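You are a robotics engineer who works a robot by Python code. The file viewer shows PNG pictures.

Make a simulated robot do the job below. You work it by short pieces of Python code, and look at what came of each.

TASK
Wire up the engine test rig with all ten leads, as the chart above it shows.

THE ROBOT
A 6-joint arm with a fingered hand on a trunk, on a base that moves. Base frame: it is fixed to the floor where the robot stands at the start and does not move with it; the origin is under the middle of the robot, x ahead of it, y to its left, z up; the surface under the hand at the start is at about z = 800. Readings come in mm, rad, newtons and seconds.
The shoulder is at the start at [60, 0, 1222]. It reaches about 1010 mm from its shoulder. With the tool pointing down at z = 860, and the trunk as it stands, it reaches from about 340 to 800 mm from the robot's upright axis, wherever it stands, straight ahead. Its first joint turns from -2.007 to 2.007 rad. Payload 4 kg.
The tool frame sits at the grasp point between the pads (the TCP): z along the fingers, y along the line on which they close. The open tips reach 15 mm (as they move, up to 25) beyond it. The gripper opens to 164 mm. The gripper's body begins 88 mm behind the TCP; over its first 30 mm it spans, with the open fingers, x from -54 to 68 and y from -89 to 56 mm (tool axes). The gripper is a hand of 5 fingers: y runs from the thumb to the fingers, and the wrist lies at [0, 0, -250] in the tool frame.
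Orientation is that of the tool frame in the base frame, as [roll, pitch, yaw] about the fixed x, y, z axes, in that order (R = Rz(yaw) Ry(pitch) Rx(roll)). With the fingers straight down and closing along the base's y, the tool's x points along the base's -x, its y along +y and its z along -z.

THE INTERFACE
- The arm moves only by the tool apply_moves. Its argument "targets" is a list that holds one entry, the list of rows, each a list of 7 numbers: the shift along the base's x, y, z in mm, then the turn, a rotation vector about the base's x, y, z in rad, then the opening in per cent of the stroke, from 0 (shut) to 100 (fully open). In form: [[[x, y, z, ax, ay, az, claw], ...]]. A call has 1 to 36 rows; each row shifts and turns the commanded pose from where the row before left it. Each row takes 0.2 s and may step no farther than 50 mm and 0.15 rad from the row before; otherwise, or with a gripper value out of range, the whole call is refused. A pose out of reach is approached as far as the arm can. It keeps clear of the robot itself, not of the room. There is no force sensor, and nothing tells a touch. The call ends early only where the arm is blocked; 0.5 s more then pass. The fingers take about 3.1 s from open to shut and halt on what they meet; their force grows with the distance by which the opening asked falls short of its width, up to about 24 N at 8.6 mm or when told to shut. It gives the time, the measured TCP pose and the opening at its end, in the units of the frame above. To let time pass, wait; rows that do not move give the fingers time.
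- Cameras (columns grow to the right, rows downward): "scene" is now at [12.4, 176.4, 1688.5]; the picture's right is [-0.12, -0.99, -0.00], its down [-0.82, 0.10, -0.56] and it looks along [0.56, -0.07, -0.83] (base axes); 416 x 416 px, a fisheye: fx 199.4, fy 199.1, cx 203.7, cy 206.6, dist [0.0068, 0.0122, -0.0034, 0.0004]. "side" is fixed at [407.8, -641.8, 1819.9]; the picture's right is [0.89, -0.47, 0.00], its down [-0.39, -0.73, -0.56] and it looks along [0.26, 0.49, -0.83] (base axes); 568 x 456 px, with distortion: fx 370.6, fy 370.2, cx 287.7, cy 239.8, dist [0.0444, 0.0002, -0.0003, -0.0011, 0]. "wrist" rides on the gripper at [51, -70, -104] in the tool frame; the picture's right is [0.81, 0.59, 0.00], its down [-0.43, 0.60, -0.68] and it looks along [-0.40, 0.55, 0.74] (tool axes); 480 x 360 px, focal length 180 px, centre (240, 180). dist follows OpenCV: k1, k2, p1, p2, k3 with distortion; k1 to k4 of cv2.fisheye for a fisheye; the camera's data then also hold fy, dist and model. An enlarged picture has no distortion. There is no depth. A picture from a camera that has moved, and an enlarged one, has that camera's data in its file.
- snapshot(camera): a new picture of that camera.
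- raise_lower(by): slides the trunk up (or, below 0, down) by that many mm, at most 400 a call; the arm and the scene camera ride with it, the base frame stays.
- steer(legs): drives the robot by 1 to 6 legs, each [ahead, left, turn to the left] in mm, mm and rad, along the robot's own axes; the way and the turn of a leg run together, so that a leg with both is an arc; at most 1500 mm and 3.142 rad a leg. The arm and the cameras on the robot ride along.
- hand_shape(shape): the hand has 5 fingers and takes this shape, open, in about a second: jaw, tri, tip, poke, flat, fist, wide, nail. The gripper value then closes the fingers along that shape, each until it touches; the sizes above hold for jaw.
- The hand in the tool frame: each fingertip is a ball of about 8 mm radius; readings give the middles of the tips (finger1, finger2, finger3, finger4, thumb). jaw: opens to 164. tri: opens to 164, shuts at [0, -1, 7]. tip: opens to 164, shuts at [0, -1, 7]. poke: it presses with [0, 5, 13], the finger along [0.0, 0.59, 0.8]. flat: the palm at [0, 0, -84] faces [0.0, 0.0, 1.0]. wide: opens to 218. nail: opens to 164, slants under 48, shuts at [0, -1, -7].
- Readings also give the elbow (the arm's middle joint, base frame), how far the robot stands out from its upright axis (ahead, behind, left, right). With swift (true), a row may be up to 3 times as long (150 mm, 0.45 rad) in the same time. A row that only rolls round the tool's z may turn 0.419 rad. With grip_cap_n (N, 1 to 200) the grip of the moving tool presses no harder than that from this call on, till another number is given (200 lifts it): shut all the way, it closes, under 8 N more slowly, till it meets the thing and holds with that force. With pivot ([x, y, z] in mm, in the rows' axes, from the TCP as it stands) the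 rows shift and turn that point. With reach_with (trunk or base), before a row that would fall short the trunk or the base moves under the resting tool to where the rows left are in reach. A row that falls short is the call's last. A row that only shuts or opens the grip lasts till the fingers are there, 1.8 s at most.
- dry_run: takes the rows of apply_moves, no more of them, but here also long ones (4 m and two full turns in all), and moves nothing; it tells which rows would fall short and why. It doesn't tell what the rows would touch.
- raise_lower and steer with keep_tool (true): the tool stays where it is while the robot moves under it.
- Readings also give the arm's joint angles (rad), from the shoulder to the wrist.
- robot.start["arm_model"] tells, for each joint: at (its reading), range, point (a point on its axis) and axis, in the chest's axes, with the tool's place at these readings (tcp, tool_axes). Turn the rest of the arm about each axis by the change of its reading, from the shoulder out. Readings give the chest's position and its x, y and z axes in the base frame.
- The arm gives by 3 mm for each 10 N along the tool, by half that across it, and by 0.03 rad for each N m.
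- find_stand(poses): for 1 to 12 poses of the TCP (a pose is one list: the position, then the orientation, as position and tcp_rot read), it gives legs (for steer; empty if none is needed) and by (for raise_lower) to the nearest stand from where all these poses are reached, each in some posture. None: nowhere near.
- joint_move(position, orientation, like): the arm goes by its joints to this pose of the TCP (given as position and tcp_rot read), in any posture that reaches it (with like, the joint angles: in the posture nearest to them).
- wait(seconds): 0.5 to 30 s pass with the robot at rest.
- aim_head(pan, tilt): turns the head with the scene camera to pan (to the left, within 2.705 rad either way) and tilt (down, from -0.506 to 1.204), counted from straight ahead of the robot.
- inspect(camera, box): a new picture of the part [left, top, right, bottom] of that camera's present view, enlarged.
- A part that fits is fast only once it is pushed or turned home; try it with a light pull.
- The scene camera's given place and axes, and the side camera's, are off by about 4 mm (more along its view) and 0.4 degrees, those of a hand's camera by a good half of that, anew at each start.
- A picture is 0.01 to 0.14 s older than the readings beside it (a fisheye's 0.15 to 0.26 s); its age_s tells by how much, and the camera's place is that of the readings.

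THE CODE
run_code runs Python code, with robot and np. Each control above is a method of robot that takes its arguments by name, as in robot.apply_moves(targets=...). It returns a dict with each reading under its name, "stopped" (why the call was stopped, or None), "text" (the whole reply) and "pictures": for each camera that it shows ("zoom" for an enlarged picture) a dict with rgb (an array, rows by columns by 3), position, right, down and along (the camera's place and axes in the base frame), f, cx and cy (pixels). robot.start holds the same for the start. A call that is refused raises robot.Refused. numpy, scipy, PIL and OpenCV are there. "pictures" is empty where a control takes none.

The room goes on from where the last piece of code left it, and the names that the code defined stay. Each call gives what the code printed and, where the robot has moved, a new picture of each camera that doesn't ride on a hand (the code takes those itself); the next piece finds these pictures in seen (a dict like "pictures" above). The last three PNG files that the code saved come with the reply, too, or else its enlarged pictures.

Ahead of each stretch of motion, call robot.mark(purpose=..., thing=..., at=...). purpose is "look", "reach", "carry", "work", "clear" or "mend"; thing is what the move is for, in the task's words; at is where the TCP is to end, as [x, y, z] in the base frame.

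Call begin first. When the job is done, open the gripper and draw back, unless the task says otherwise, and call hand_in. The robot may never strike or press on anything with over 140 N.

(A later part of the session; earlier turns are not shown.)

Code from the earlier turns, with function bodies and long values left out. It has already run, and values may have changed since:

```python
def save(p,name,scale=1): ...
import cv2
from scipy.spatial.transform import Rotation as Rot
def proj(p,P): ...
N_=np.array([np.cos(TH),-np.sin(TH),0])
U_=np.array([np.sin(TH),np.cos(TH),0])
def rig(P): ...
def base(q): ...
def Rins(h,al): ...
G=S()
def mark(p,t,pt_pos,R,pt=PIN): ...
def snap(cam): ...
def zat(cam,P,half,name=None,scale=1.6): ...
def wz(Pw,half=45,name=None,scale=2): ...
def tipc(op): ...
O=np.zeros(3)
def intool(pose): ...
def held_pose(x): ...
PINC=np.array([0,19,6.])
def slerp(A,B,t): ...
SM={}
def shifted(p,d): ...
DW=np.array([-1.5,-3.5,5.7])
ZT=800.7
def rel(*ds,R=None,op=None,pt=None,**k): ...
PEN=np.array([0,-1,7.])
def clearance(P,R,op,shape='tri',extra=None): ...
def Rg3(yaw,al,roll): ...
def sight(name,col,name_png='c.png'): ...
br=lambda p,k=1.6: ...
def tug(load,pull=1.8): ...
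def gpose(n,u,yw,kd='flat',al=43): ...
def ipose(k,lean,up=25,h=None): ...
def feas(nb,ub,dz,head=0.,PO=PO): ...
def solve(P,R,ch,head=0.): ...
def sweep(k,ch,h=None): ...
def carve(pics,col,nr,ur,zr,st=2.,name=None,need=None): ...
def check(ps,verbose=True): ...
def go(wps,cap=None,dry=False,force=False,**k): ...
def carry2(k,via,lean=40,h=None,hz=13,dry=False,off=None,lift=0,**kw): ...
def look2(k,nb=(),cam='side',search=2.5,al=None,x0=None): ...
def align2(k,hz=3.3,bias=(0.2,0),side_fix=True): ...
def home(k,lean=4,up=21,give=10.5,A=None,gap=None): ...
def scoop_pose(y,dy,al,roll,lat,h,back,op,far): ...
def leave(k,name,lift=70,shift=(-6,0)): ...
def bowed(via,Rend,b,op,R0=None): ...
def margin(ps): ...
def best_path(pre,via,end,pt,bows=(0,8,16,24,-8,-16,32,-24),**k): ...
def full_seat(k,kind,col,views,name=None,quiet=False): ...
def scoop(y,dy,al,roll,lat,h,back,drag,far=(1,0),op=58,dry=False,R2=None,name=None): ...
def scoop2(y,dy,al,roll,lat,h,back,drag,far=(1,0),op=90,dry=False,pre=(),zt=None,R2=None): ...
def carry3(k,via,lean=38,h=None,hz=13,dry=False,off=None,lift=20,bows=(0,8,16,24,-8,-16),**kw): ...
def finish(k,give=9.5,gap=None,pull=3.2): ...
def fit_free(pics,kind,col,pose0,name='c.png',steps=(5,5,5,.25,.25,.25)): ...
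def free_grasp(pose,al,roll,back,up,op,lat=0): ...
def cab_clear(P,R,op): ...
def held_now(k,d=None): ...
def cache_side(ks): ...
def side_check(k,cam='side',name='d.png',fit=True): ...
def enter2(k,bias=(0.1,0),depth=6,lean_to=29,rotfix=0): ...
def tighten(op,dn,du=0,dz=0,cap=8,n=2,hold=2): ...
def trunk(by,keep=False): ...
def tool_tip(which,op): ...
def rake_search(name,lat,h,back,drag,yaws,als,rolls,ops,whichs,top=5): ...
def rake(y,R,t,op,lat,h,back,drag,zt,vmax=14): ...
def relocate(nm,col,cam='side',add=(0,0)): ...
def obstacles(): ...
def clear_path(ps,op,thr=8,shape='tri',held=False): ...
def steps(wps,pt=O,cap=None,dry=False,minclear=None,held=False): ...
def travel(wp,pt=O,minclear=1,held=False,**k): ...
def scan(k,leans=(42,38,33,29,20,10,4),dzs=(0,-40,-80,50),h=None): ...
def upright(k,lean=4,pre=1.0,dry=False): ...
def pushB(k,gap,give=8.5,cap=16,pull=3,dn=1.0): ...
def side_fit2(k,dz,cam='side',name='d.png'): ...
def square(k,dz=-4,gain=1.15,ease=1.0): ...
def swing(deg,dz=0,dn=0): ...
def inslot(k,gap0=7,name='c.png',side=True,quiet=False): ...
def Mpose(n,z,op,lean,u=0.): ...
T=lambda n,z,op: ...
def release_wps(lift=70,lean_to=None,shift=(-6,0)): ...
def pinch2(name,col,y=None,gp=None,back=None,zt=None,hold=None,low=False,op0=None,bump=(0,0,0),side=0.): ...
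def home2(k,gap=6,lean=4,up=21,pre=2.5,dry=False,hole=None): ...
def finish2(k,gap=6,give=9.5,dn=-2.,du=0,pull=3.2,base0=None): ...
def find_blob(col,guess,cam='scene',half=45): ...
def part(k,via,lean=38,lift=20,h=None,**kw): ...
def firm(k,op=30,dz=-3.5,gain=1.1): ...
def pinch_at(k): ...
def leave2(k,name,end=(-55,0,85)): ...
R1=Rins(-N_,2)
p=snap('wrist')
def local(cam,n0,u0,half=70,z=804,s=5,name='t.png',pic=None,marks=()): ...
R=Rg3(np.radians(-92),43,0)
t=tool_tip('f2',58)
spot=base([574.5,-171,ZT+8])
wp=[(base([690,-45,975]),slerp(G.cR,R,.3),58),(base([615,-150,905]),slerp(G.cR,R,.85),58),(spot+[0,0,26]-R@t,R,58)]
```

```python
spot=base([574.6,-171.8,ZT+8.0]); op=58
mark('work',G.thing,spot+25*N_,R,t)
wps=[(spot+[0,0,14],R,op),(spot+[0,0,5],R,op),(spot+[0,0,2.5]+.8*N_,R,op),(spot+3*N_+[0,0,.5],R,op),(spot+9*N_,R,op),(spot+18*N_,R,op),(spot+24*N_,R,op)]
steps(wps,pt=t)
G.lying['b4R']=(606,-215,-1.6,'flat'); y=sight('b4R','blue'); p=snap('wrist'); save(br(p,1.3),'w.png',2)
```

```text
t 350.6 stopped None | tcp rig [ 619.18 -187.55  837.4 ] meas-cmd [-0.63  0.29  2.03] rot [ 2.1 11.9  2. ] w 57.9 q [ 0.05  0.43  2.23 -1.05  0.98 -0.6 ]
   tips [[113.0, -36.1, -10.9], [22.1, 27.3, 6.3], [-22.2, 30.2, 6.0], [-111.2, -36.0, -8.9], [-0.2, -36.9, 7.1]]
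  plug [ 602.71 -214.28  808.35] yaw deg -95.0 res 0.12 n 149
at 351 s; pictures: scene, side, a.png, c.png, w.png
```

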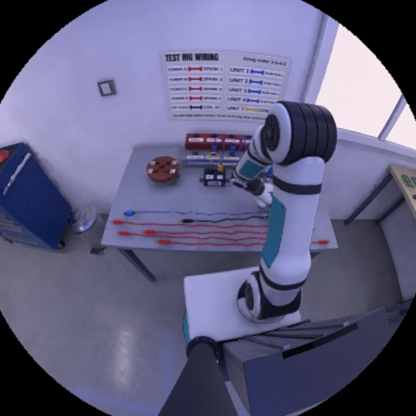

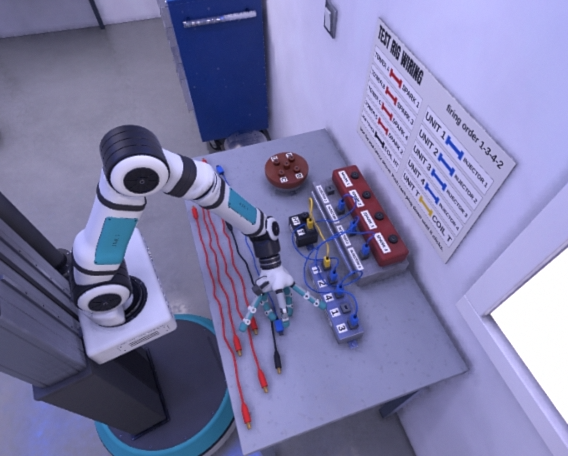

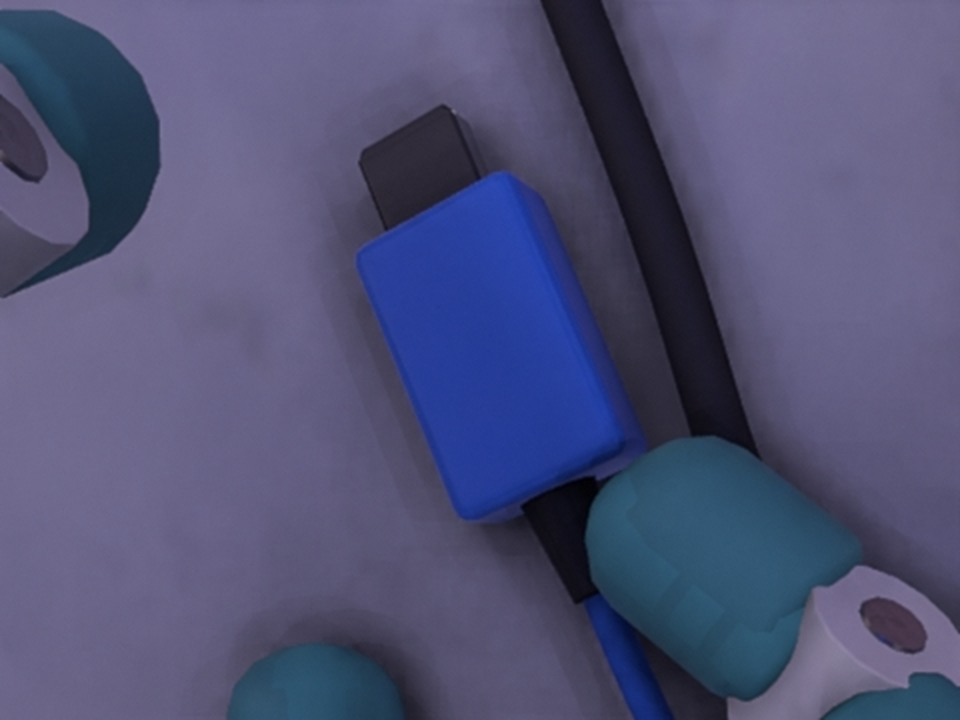

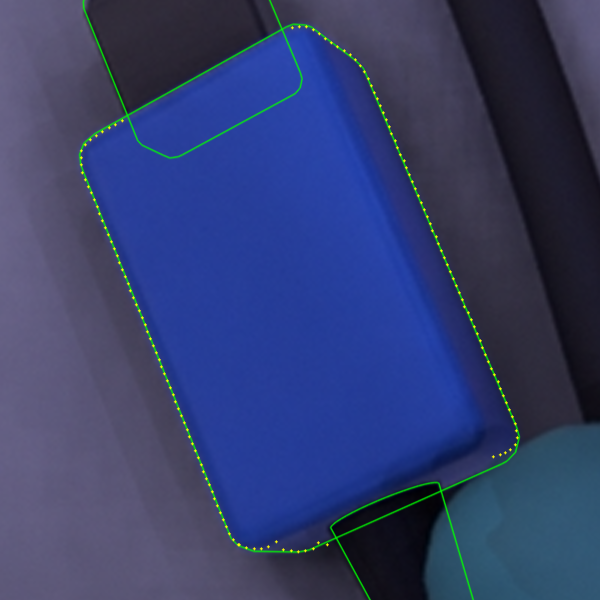

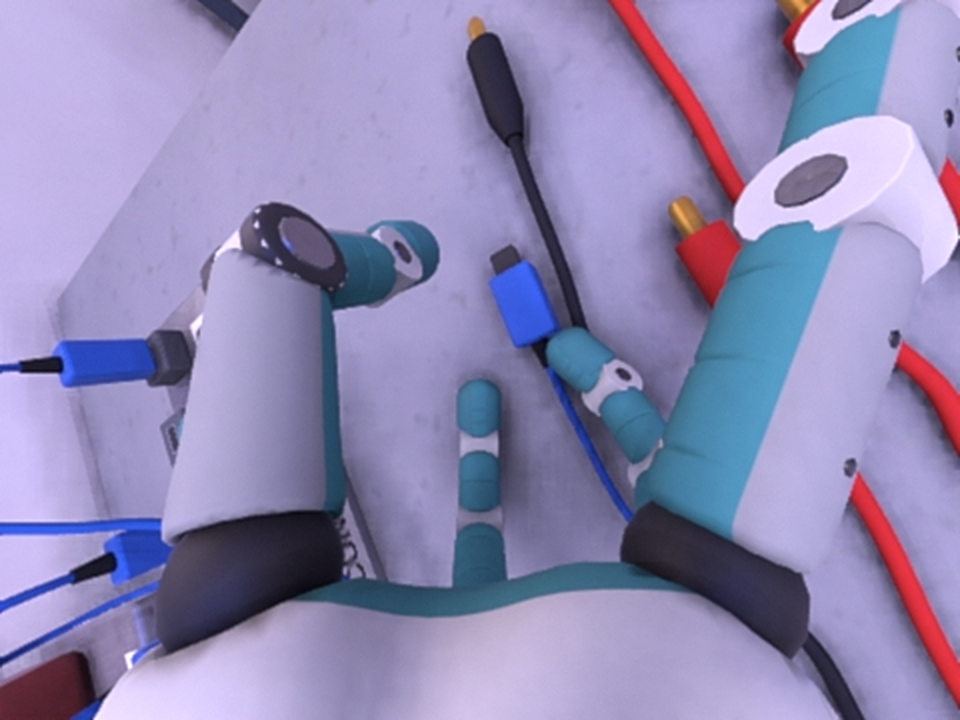

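```python
p0=G.cP+R@t; mark('mend',G.thing,p0-24*N_,R,t)
wps=[(p0-8*N_,R,op),(p0-18*N_,R,op),(p0-25*N_,R,op),(p0-25*N_+[0,0,1],R,op),(p0-23*N_-3*U_+[0,0,8],R,op)]
steps(wps,pt=t)
y=sight('b4R','blue'); local('side',590,-195,60);
```

```text
t 352.1 stopped None | tcp rig [ 598.02 -191.36  843.6 ] meas-cmd [ 1.21 -0.51  0.23] rot [-0.1  5.   1. ] w 59.0 q [ 0.05  0.37  2.3  -1.07  0.98 -0.58]
   tips [[113.0, -36.1, -10.9], [24.6, 34.1, 7.6], [-22.2, 30.2, 6.0], [-111.2, -36.0, -8.9], [-0.2, -36.9, 7.1]]
  plug [ 602.21 -214.58  808.28] yaw deg -93.2 res 0.15 n 139
at 352 s; pictures: scene, side, a.png, c.png, t.png
```

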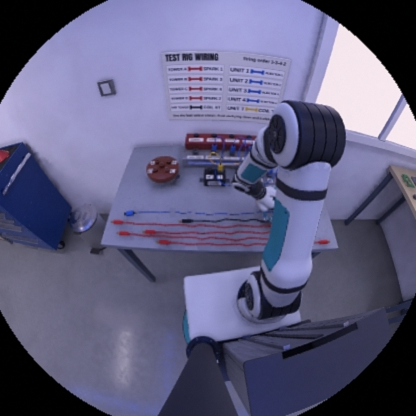

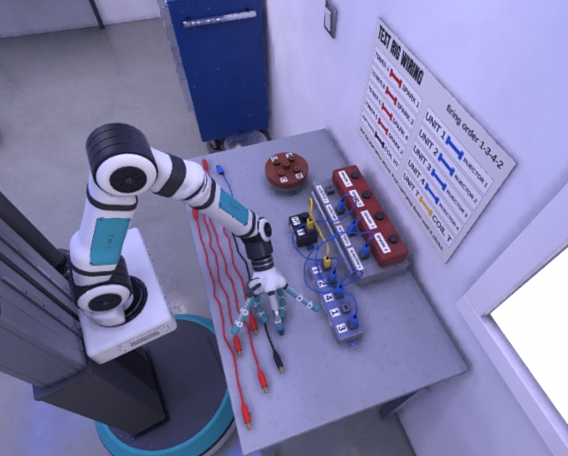

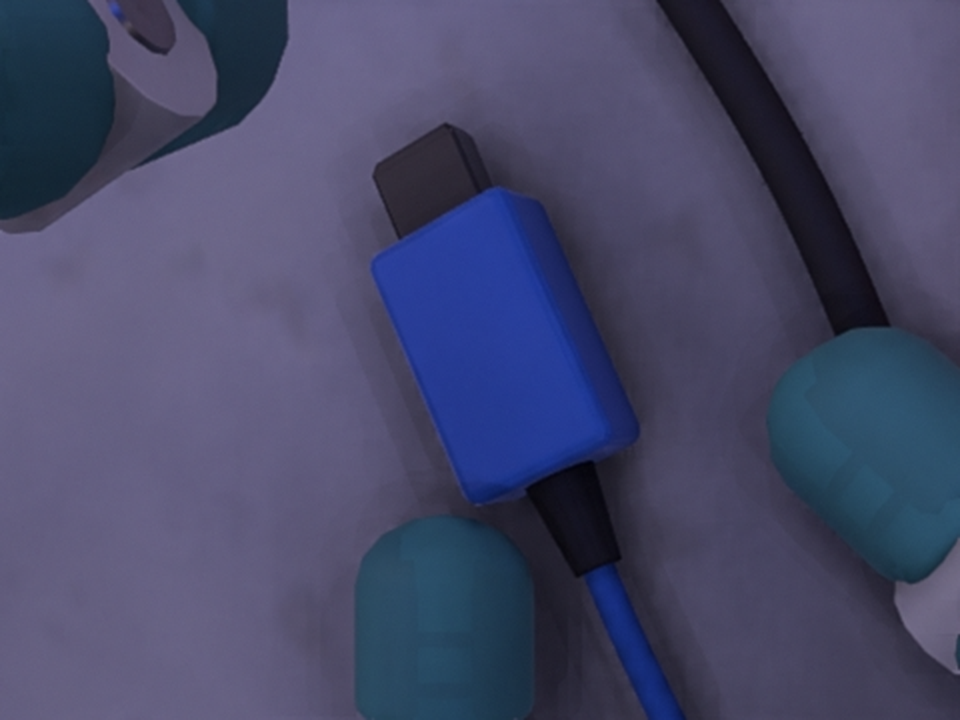

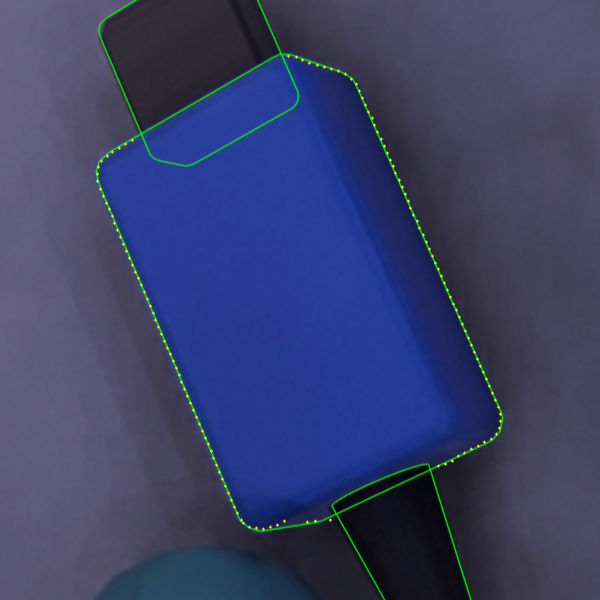

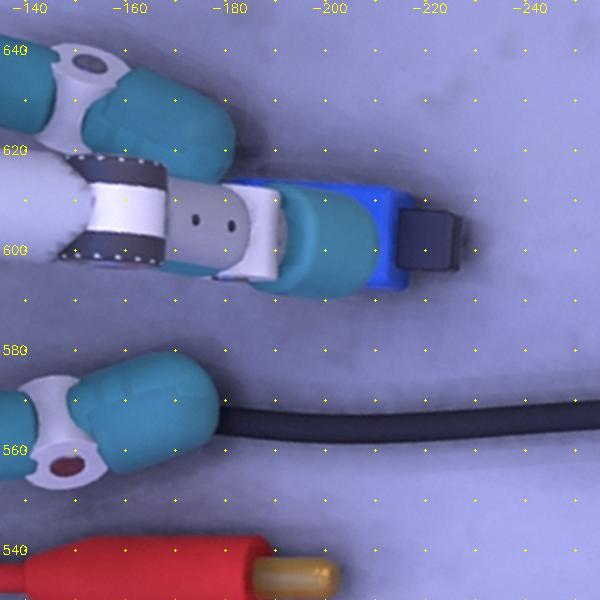

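```python
G.lying['b4R']=(y[0],y[1],y[3],'flat')
pinch2('b4R','blue',gp=(0,42,0),op0=56,back=24.5,low=True,bump=(2,0,4));
```

```text
near: {'f3-table': (-0.2, 0), 'f2-table': (-0.2, 0)}
t 354.2 stopped None | tcp rig [ 603.69 -200.49  831.1 ] meas-cmd [0.71 0.38 1.2 ] rot [-6.5  6.4  3.6] w 31.9 q [ 0.07  0.43  2.27 -1.1   0.98 -0.55]
   tips [[110.2, -36.4, -8.3], [16.8, 20.8, 7.6], [-16.8, 20.6, 8.3], [-108.2, -34.6, -7.5], [0.4, -24.8, 5.5]]
  held: face [ 0.84  5.54 26.24] alpha,lean,roll [41.42 -0.74 -0.33] | pinch behind face 23.7 off axis [-1.15 -0.74  0.  ] (np.float64(0.2), 232)
at 354 s; pictures: scene, side, a.png, c.png
```

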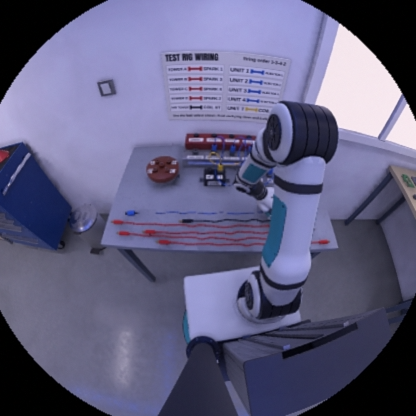

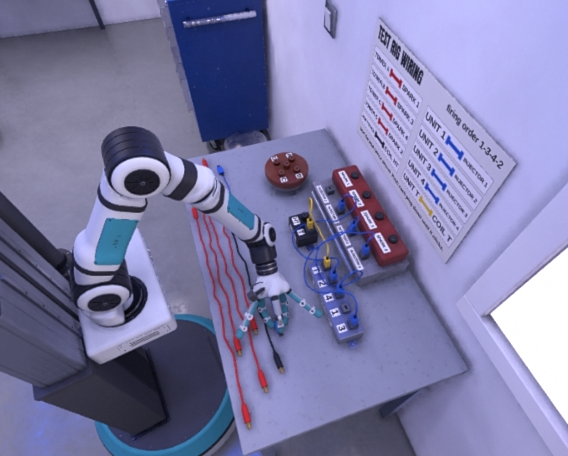

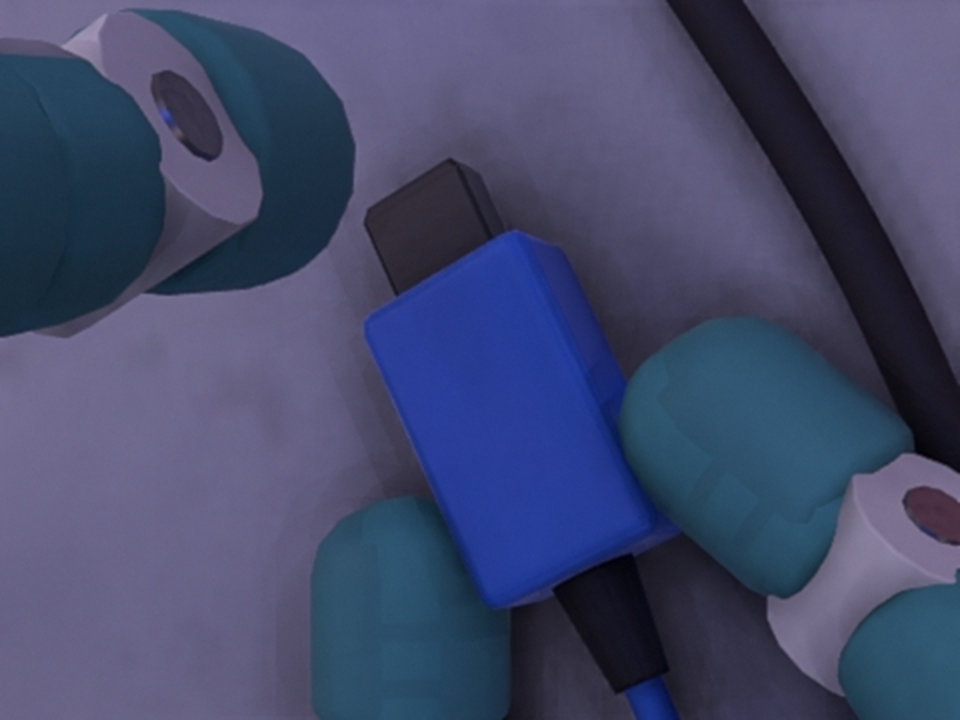

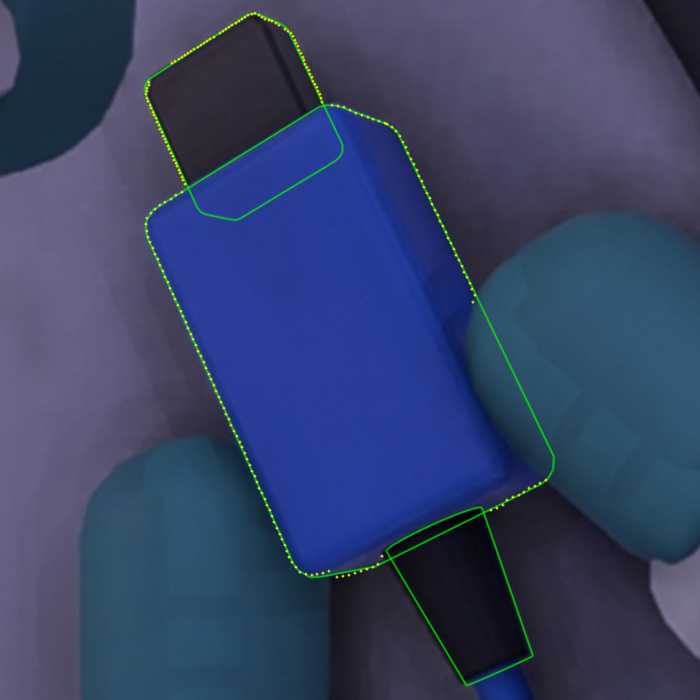

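```python
G.held=intool(held_pose([0,3,24,47,0,0]))
via=[((635,-234,860),.2),((700,-232,885),.6),((755,-226,880),.95)]
ps=carry3('U1',via,lean=38,off=(-4,-4.4,7.3),dry=True,lift=16)
if not G.problem:
    rel([0,0,1],[0,0,3],pt=PINC,vmax=2,ease=False)
    carry3('U1',via,lean=38,off=(-4,-4.4,7.3),lift=14)
    look2('U1',al=47)
```

```text
bow 0 margin 0.29 min|J6| 0.28 step 0.28
  rows 19 q end [ 0.58  0.29  2.12  1.18  0.28 -1.51] min|J6| 0.28 max step 0.28
t 355.8 stopped None | tcp rig [ 603.03 -198.17  834.8 ] meas-cmd [0.04 2.7  0.9 ] rot [-6.5  6.4  3.6] w 35.8 q [ 0.07  0.42  2.27 -1.09  0.98 -0.55]
   tips [[112.5, -36.8, -11.5], [16.1, 20.9, 8.0], [-15.8, 21.2, 8.2], [-113.1, -37.0, -11.3], [0.0, -25.6, 6.6]]
  bow 0 margin 0.29 min|J6| 0.28 step 0.28
  rows 19 q end [ 0.58  0.29  2.12  1.18  0.28 -1.51] min|J6| 0.28 max step 0.28
  rows 19 q end [ 0.58  0.29  2.12  1.18  0.28 -1.51] min|J6| 0.28 max step 0.28
t 360.0 stopped None | tcp rig [ 777.08 -223.36  895.6 ] meas-cmd [1.92 1.49 0.17] rot [-3.   9.6  6.9] w 36.0 q [ 0.57  0.29  2.12  1.13  0.28 -1.46]
   tips [[112.5, -36.8, -11.5], [16.1, 20.9, 8.0], [-14.8, 20.2, 6.8], [-113.1, -37.0, -11.3], [0.0, -25.6, 6.6]]
  held: face [ 0.6   2.49 23.86] alpha,lean,roll [47.48 -0.53  1.83] | pinch behind face 24.4 off axis [-0.17  0.08  0.  ] (np.float64(0.19), 235)
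  rims: shift [-4.78 -4.43  7.22] res 0.12 [('U1', 30)]
  own rim [0. 0. 0.] tip - hole [-0.08  0.54 12.74] tilt n,u deg [-10.03  -0.77] width axis [ 0.02  1.   -0.02]
  fixed rim [-0.49 -1.3   0.  ] hole correction [-0.33  0.12  0.2 ] n 32
  => tip - hole [ 0.25  0.42 12.55]
at 360 s; pictures: scene, side, b.png, d.png, a.png
```

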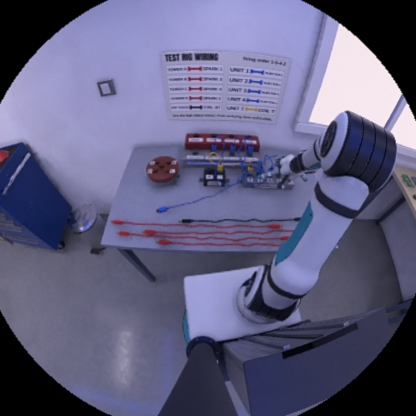

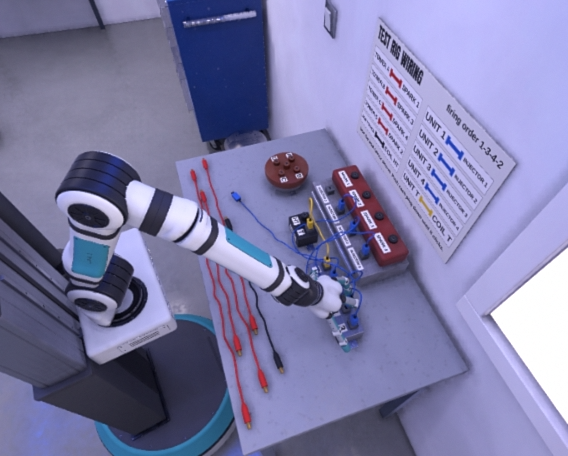

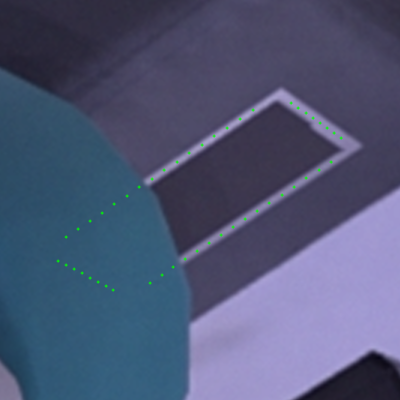

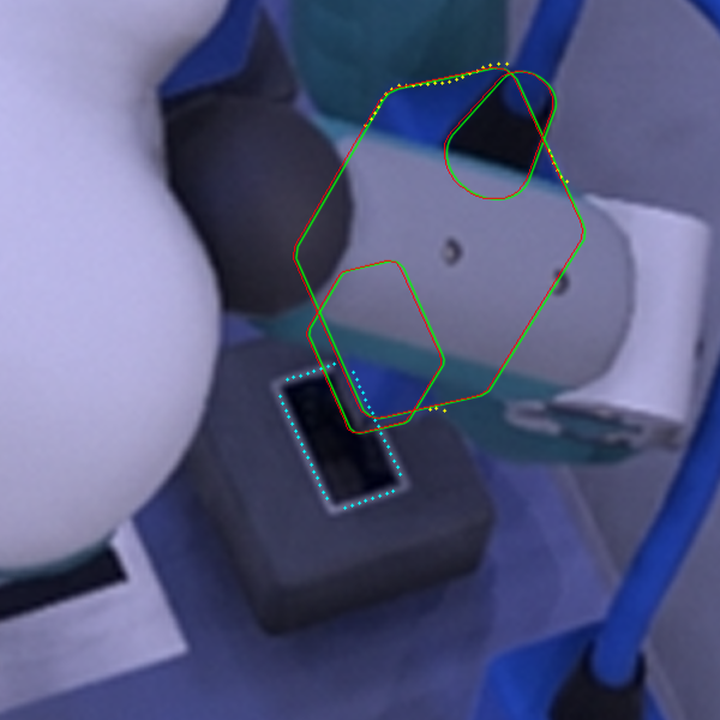

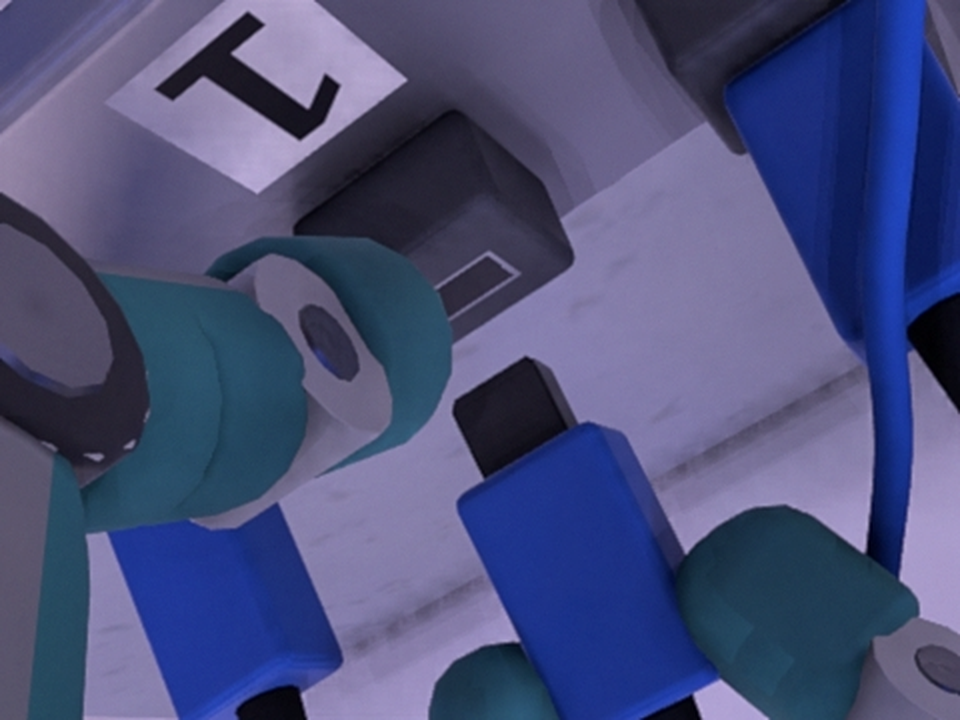

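```python
align2('U1',hz=3.0)
look2('U1')
```

```text
t 361.1 stopped None | tcp rig [ 775.61 -225.61  885.3 ] meas-cmd [ 0.48  0.49 -0.57] rot [-0.8  5.8  2.1] w 35.7 q [ 0.59  0.31  2.12  1.22  0.31 -1.57]
   tips [[112.5, -36.8, -11.5], [14.4, 22.0, 7.2], [-16.1, 20.8, 6.8], [-113.1, -37.0, -11.3], [0.0, -25.6, 6.6]]
  held: face [ 0.33  3.22 24.25] alpha,lean,roll [47.14 -0.25  0.61] | pinch behind face 25.0 off axis [-1.29 -0.26 -0.  ] (np.float64(0.19), 236)
  rims: shift [-2.63 -4.64  6.83] res 0.14 [('U1', 34)]
  own rim [0. 0. 0.] tip - hole [-1.28  0.13  3.77] tilt n,u deg [-9.48  0.48] width axis [-0.02  1.    0.01]
  fixed rim [-0.49 -1.3   0.  ] hole correction [-1.32  0.44  0.69] n 37
  => tip - hole [ 0.04 -0.32  3.09]
at 361 s; pictures: scene, side, b.png, d.png, a.png
```

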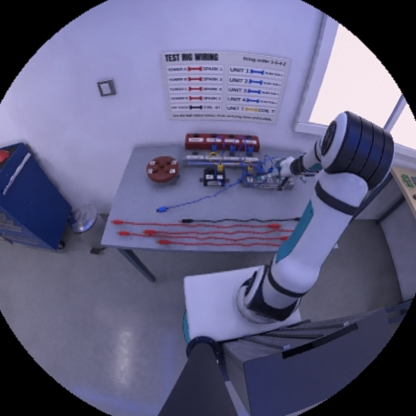

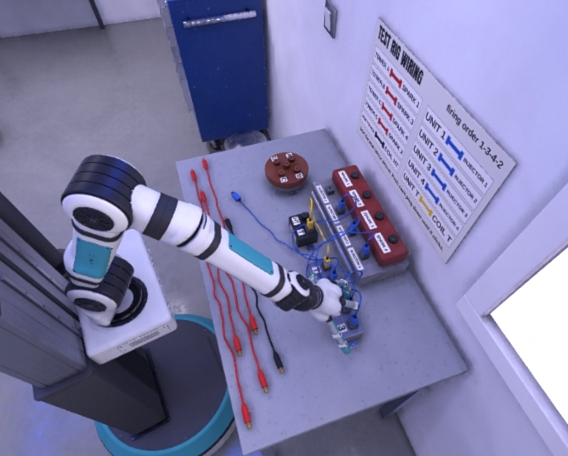

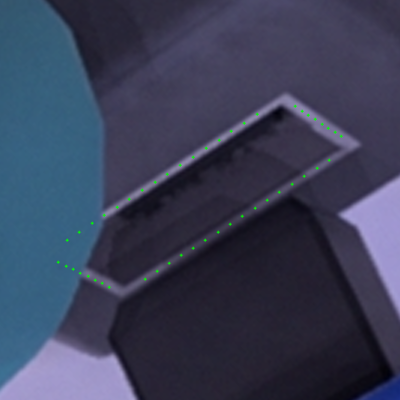

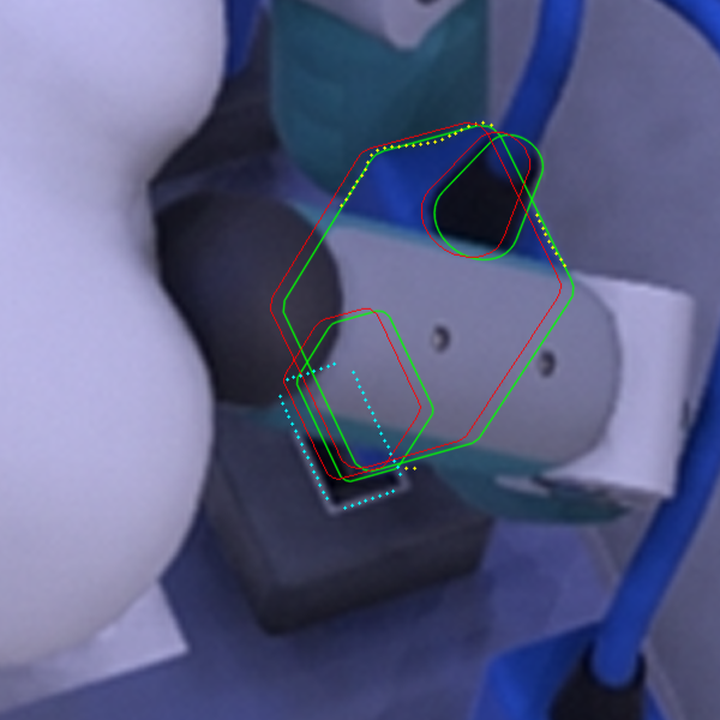

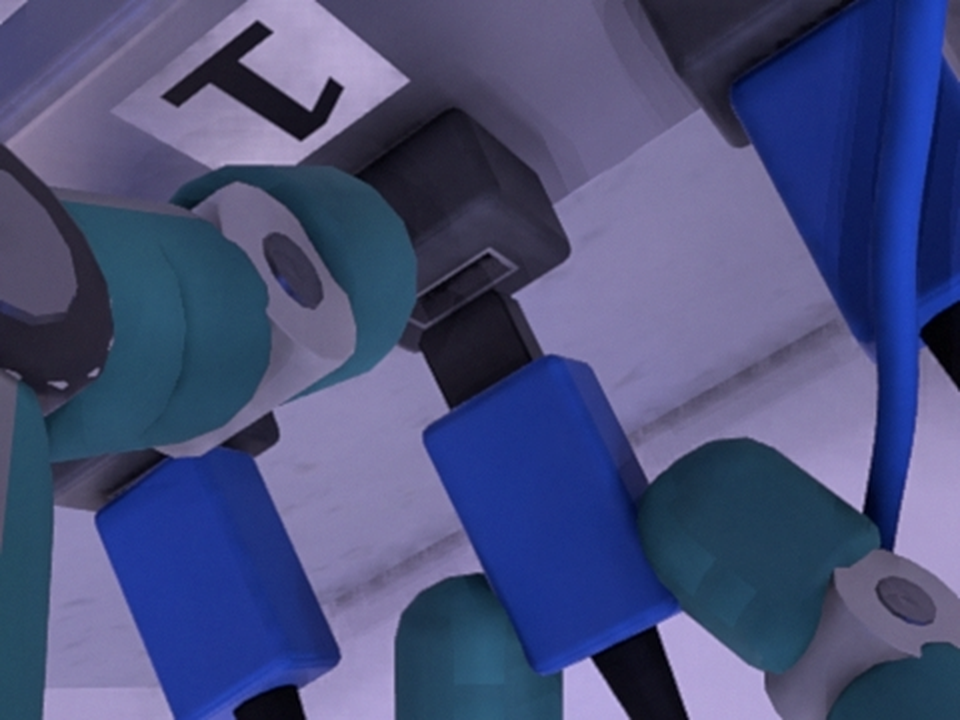

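```python
a=wz(base(SM['U3']+G.off+[0,0,3]),16); b=wz(base(SM['U4']+G.off+[0,0,3]),32)
save(np.hstack([br(a,2.2),br(b,2.2)]),'a.png',1.7)
```

```text
at 361 s; pictures: a.png
```

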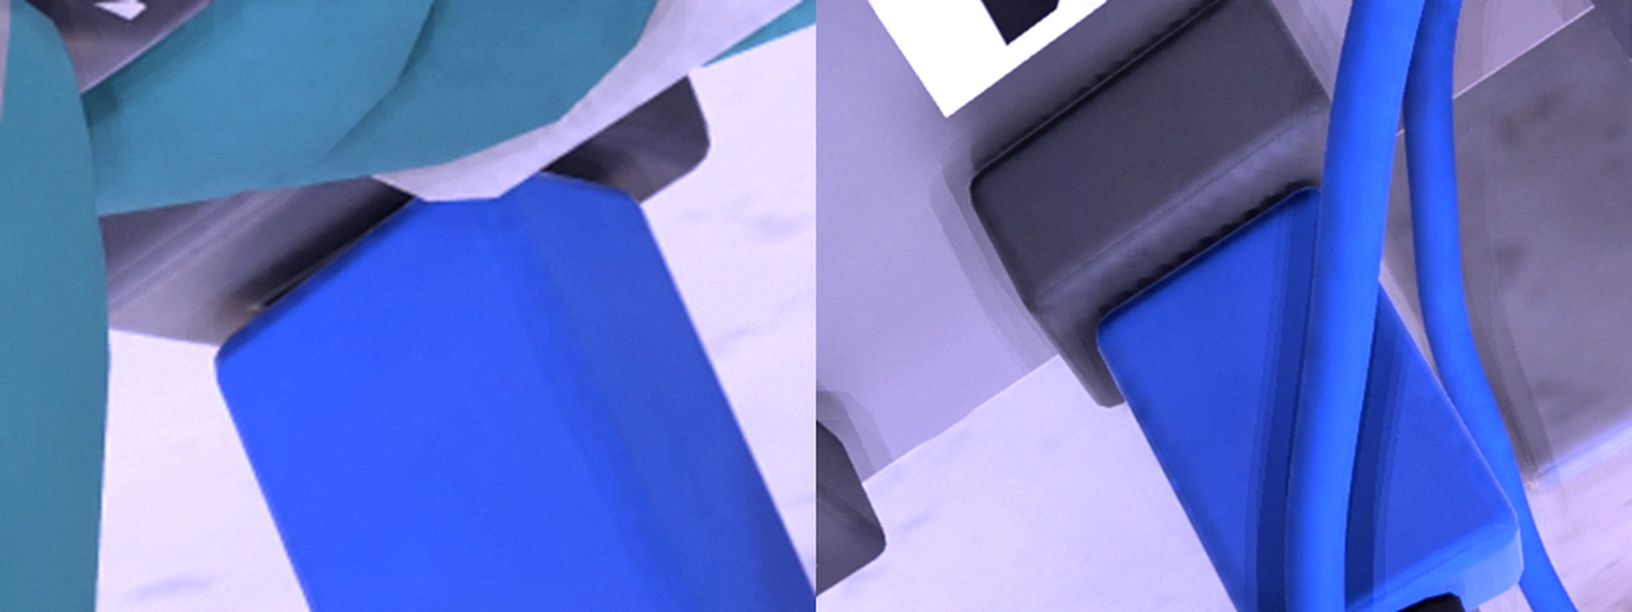

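```python
enter2('U1',depth=6.5,bias=(-.1,0))
inslot('U1',6)
zat('side',base(SM['U1']+[0,0,40]),40,'s.png');
```

```text
t 362.7 stopped None | tcp rig [ 768.18 -224.64  880.4 ] meas-cmd [0.01 0.84 1.36] rot [-0.2  5.4  4.2] w 35.3 q [ 0.57  0.34  2.03  0.62  0.39 -0.97]
   tips [[112.5, -36.8, -11.5], [15.1, 21.0, 7.6], [-14.9, 22.4, 7.5], [-113.1, -37.0, -11.3], [0.0, -25.6, 6.6]]
  held: face [ 0.5  10.35 27.72] alpha,lean,roll [30.53 -0.74 -1.04] | pinch behind face 23.1 off axis [-0.69 -0.48 -0.  ] (np.float64(0.23), 167)
  load 1.6 gap about 6.4 face - hole [-0.13  0.6 ] tilt [-1.86  0.42]
  tips in the plug (left, back, above face): [[14.4, -0.9, 23.0], [-15.6, -0.2, 23.3], [0.3, -42.1, 0.4]]
   U1 gap 6.0 n -0.1 u -0.0 top back 1.2 top right 0.4 yaw 2.3 depth 0.0 0.29 [111, 25] rim [-3.71 -3.65  6.42] 25
at 363 s; pictures: scene, side, b.png, c.png, s.png
```

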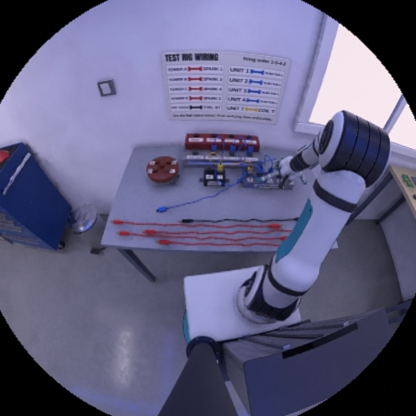

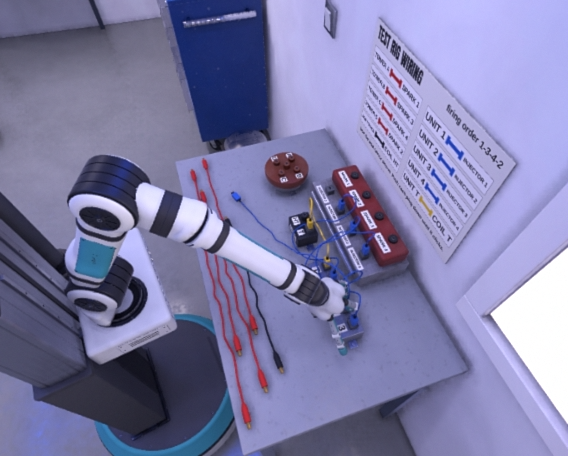

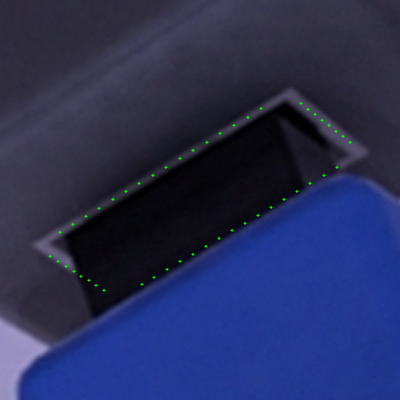

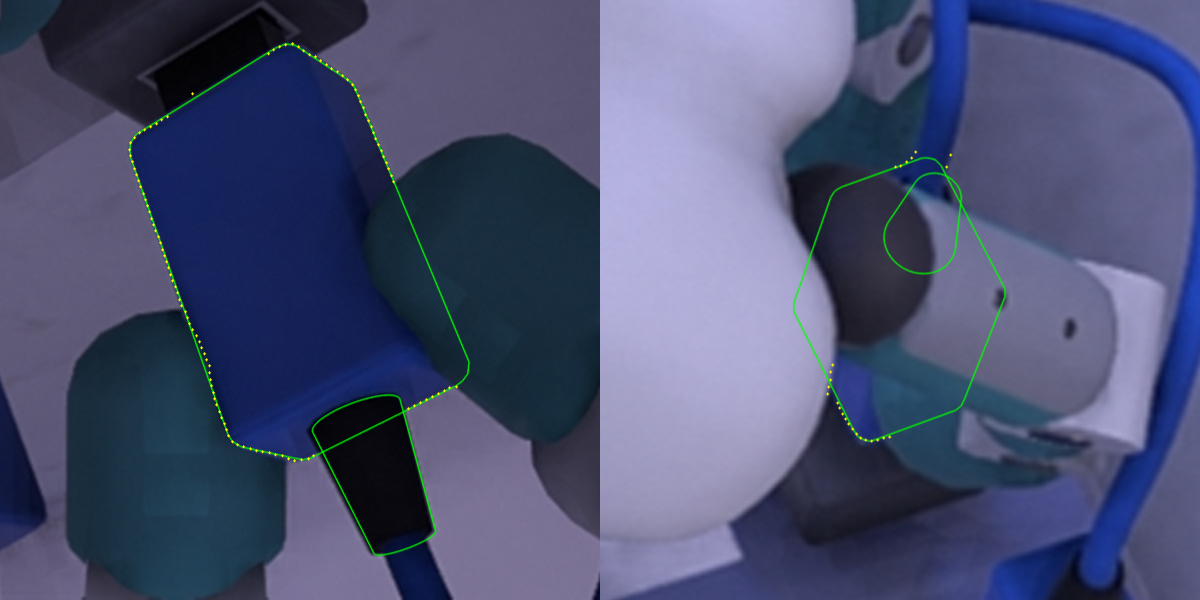

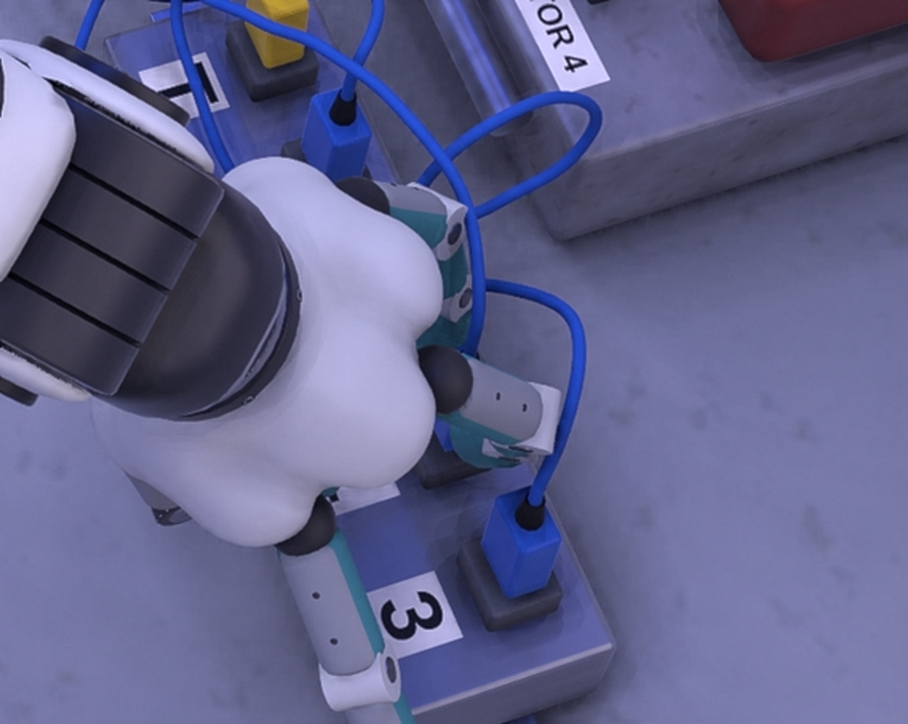

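```python
def home2(k,gap=6,lean=4,up=21,pre=2.5,dry=False,hole=None):
    kd=G.kind; big=47 if kd=='flat' else 41; op=G.open; R0=G.cR; R1=Rins(G.h,lean); H=G.hole if hole is None else hole
    M0=G.cP+R0@tipc(op); Pf=base(H+[0,0,gap+up])-R1@PEN; fw=-G.h; a0=Rot.from_matrix(R1@R0.T).magnitude()
    def W(s,M,o): R=slerp(R0,R1,s); return (M-R@tipc(o),R,o)
    Mf=lambda d,z:base(H+[0,0,z])+fw*d; zf=gap+up+1.3; z0=M0[2]-H[2]-pre; e=(M0-base(H))*[1,1,0]; M1=M0-[0,0,pre]
    wp=[W(.27,M0-[0,0,pre*.7],op),W(.55,M1,op),W(.8,M1,big-4),W(1,M1,big),W(1,Mf(3,z0)+e*.7,big),W(1,Mf(14,z0*.7+zf*.3)+e*.3,big),W(1,Mf(22 if kd=='flat' else 20,zf),big-5)]
    wp+=[(Pf+fw*1.0,R1,big-15),(Pf+fw*.5,R1,big-25),(Pf,R1,4)]
    if a0>.5: wp=[W(.13,M0-[0,0,pre*.4],op)]+wp
    ps=steps(wp,pt=O,dry=True); m=clear_path(ps,[w[2] for w in wp],thr=4)
    if dry or m<-1.5: print('  not run',m); return
    mark('work',G.thing,Pf,R1,O); steps(wp,pt=O); G.gap=gap
    print('  tips',[rig(G.P+G.R@x)-H for x in G.tips[[1,2,4]]]); G.A1=wz(base(G.hole+[0,0,6]),34); save(br(G.A1),'a.png',1.5)
G.hole=SM['U1']+[-3.7,-4.0,7.2]
home2('U1',gap=6,pre=1.8,up=20)
```

```text
t 365.5 stopped None | tcp rig [ 793.83 -223.68  888.9 ] meas-cmd [2.42 0.77 1.35] rot [ 4.  -0.8  2.9] w 29.1 q [ 0.47  0.55  1.59  0.03  0.94 -0.33]
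   tips [[95.7, -31.2, 1.7], [10.2, 15.6, 3.2], [-10.1, 11.3, 2.0], [-94.3, -31.0, 3.2], [-0.6, -8.8, 0.6]]
  tips [array([18.69, 11.02, 32.35]), array([14.38, -9.29, 33.16]), array([-5.8 ,  0.15, 33.18])]
at 365 s; pictures: scene, side, a.png
```

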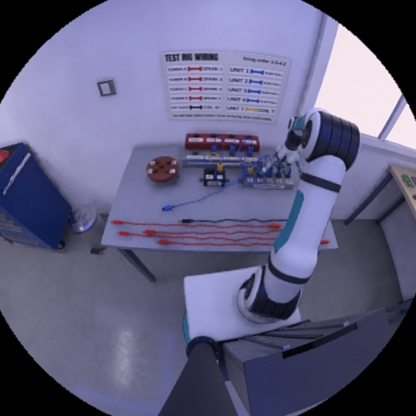

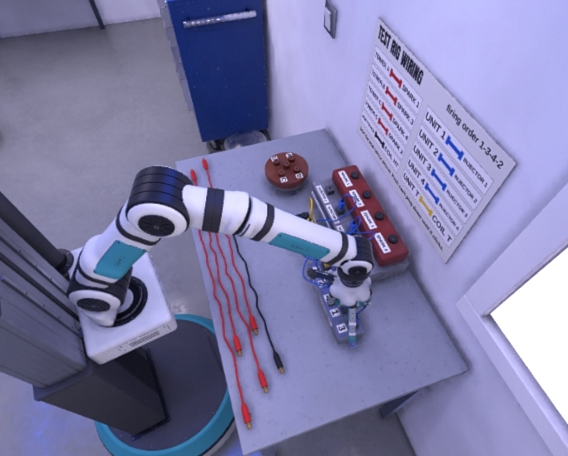

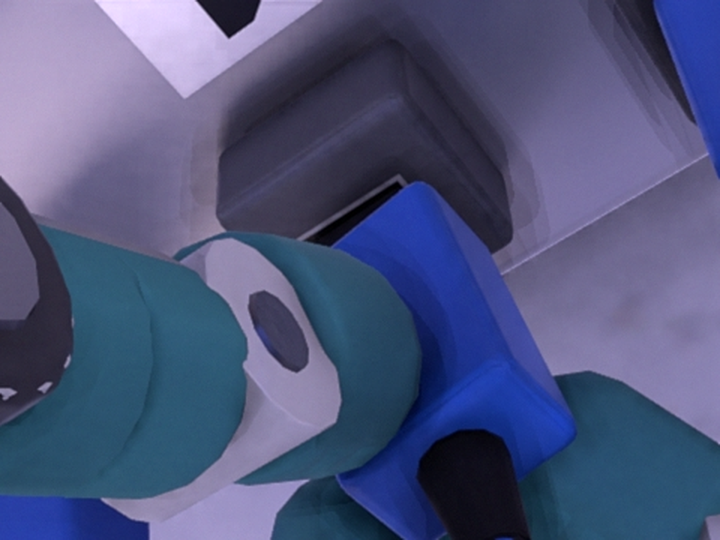

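```python
import inspect as _i
import linecache
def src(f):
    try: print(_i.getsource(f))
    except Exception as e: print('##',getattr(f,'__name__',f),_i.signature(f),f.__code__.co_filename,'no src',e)
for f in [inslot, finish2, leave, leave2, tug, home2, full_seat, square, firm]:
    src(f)
```

```text
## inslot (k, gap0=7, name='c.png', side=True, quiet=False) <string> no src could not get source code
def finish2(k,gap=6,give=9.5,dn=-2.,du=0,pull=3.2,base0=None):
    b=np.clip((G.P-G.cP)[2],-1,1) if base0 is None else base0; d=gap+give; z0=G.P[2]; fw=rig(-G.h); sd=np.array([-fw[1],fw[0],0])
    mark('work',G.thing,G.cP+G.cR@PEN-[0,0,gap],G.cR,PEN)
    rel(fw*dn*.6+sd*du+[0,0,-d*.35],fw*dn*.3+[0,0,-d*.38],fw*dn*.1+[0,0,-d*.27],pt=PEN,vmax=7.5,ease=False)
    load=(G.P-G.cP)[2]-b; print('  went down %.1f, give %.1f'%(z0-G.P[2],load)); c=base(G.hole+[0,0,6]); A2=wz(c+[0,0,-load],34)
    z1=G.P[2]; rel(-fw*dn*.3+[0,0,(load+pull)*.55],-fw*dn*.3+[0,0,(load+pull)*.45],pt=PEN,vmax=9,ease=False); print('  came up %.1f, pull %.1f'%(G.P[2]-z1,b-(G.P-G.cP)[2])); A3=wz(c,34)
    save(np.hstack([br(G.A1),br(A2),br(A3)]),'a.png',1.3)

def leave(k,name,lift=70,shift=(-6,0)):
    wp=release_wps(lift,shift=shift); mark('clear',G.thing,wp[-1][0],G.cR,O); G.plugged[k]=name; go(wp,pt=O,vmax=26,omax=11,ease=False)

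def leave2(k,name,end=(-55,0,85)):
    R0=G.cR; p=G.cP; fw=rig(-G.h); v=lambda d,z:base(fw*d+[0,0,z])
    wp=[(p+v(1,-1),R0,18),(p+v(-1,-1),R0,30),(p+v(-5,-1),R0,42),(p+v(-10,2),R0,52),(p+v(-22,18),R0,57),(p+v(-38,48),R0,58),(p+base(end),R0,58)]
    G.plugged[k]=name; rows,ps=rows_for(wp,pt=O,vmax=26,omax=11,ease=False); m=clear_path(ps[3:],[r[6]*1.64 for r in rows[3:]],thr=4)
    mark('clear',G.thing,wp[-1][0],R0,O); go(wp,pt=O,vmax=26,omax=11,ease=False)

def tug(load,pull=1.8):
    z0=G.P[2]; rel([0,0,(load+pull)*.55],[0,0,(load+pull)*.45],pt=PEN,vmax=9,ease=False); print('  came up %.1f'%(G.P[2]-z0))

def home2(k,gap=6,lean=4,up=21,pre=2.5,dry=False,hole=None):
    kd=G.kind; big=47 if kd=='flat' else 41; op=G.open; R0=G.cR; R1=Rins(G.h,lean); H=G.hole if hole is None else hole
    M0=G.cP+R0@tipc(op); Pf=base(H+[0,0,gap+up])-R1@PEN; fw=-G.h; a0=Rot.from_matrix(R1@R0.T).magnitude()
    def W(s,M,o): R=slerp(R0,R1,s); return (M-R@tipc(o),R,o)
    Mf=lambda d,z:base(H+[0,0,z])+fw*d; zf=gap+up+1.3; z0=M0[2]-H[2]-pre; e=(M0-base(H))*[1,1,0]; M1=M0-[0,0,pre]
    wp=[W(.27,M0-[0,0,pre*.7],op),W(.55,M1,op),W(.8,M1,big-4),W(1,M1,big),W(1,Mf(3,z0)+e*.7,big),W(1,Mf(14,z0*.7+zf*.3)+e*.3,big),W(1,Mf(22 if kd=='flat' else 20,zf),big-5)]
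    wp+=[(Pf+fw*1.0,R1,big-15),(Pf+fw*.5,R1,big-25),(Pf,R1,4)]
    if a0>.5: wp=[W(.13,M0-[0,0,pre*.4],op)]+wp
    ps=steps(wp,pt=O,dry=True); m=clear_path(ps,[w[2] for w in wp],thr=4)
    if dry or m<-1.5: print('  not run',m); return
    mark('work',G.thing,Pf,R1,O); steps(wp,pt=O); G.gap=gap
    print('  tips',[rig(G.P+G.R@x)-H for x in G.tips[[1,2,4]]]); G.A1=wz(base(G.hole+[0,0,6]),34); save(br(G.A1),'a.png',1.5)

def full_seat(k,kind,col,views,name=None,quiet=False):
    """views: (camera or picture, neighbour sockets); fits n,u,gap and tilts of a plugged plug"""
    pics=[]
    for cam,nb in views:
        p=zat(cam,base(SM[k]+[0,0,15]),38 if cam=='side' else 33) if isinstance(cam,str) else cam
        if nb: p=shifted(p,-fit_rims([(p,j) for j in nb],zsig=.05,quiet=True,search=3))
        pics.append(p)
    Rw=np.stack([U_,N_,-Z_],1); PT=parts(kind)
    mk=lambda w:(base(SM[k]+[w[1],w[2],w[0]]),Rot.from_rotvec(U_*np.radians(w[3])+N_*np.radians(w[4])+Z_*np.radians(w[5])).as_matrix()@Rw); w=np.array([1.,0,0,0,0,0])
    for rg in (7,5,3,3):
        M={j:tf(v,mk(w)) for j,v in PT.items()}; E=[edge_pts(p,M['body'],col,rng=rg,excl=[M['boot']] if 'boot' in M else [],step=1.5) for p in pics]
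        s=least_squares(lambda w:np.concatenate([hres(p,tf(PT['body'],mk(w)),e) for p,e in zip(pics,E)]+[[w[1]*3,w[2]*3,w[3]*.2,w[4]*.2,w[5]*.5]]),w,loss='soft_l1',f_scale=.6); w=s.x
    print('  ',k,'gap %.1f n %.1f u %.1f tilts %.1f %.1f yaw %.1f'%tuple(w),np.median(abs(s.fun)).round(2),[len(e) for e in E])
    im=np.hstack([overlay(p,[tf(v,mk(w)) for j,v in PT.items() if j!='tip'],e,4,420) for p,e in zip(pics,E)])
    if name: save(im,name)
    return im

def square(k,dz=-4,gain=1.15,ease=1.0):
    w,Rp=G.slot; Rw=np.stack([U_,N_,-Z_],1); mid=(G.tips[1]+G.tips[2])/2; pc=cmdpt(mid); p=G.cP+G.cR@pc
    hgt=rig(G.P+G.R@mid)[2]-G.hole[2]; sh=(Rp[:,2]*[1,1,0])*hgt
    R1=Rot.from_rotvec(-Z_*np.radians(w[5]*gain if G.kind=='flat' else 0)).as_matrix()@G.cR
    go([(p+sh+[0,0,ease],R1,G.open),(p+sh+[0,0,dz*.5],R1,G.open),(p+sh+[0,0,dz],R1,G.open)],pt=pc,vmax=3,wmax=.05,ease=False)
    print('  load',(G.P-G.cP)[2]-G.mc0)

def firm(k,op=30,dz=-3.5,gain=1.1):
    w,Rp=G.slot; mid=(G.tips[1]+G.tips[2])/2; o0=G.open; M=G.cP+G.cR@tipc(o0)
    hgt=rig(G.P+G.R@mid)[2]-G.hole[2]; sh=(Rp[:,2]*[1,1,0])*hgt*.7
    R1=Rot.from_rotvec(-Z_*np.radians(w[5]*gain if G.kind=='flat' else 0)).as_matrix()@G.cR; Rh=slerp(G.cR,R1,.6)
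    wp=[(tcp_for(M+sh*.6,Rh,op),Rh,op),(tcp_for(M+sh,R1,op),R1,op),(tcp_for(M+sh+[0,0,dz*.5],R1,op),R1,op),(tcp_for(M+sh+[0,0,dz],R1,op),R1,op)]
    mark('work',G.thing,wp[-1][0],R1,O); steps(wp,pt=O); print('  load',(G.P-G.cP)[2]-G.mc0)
at 365 s; pictures: none, as the robot has not moved
```

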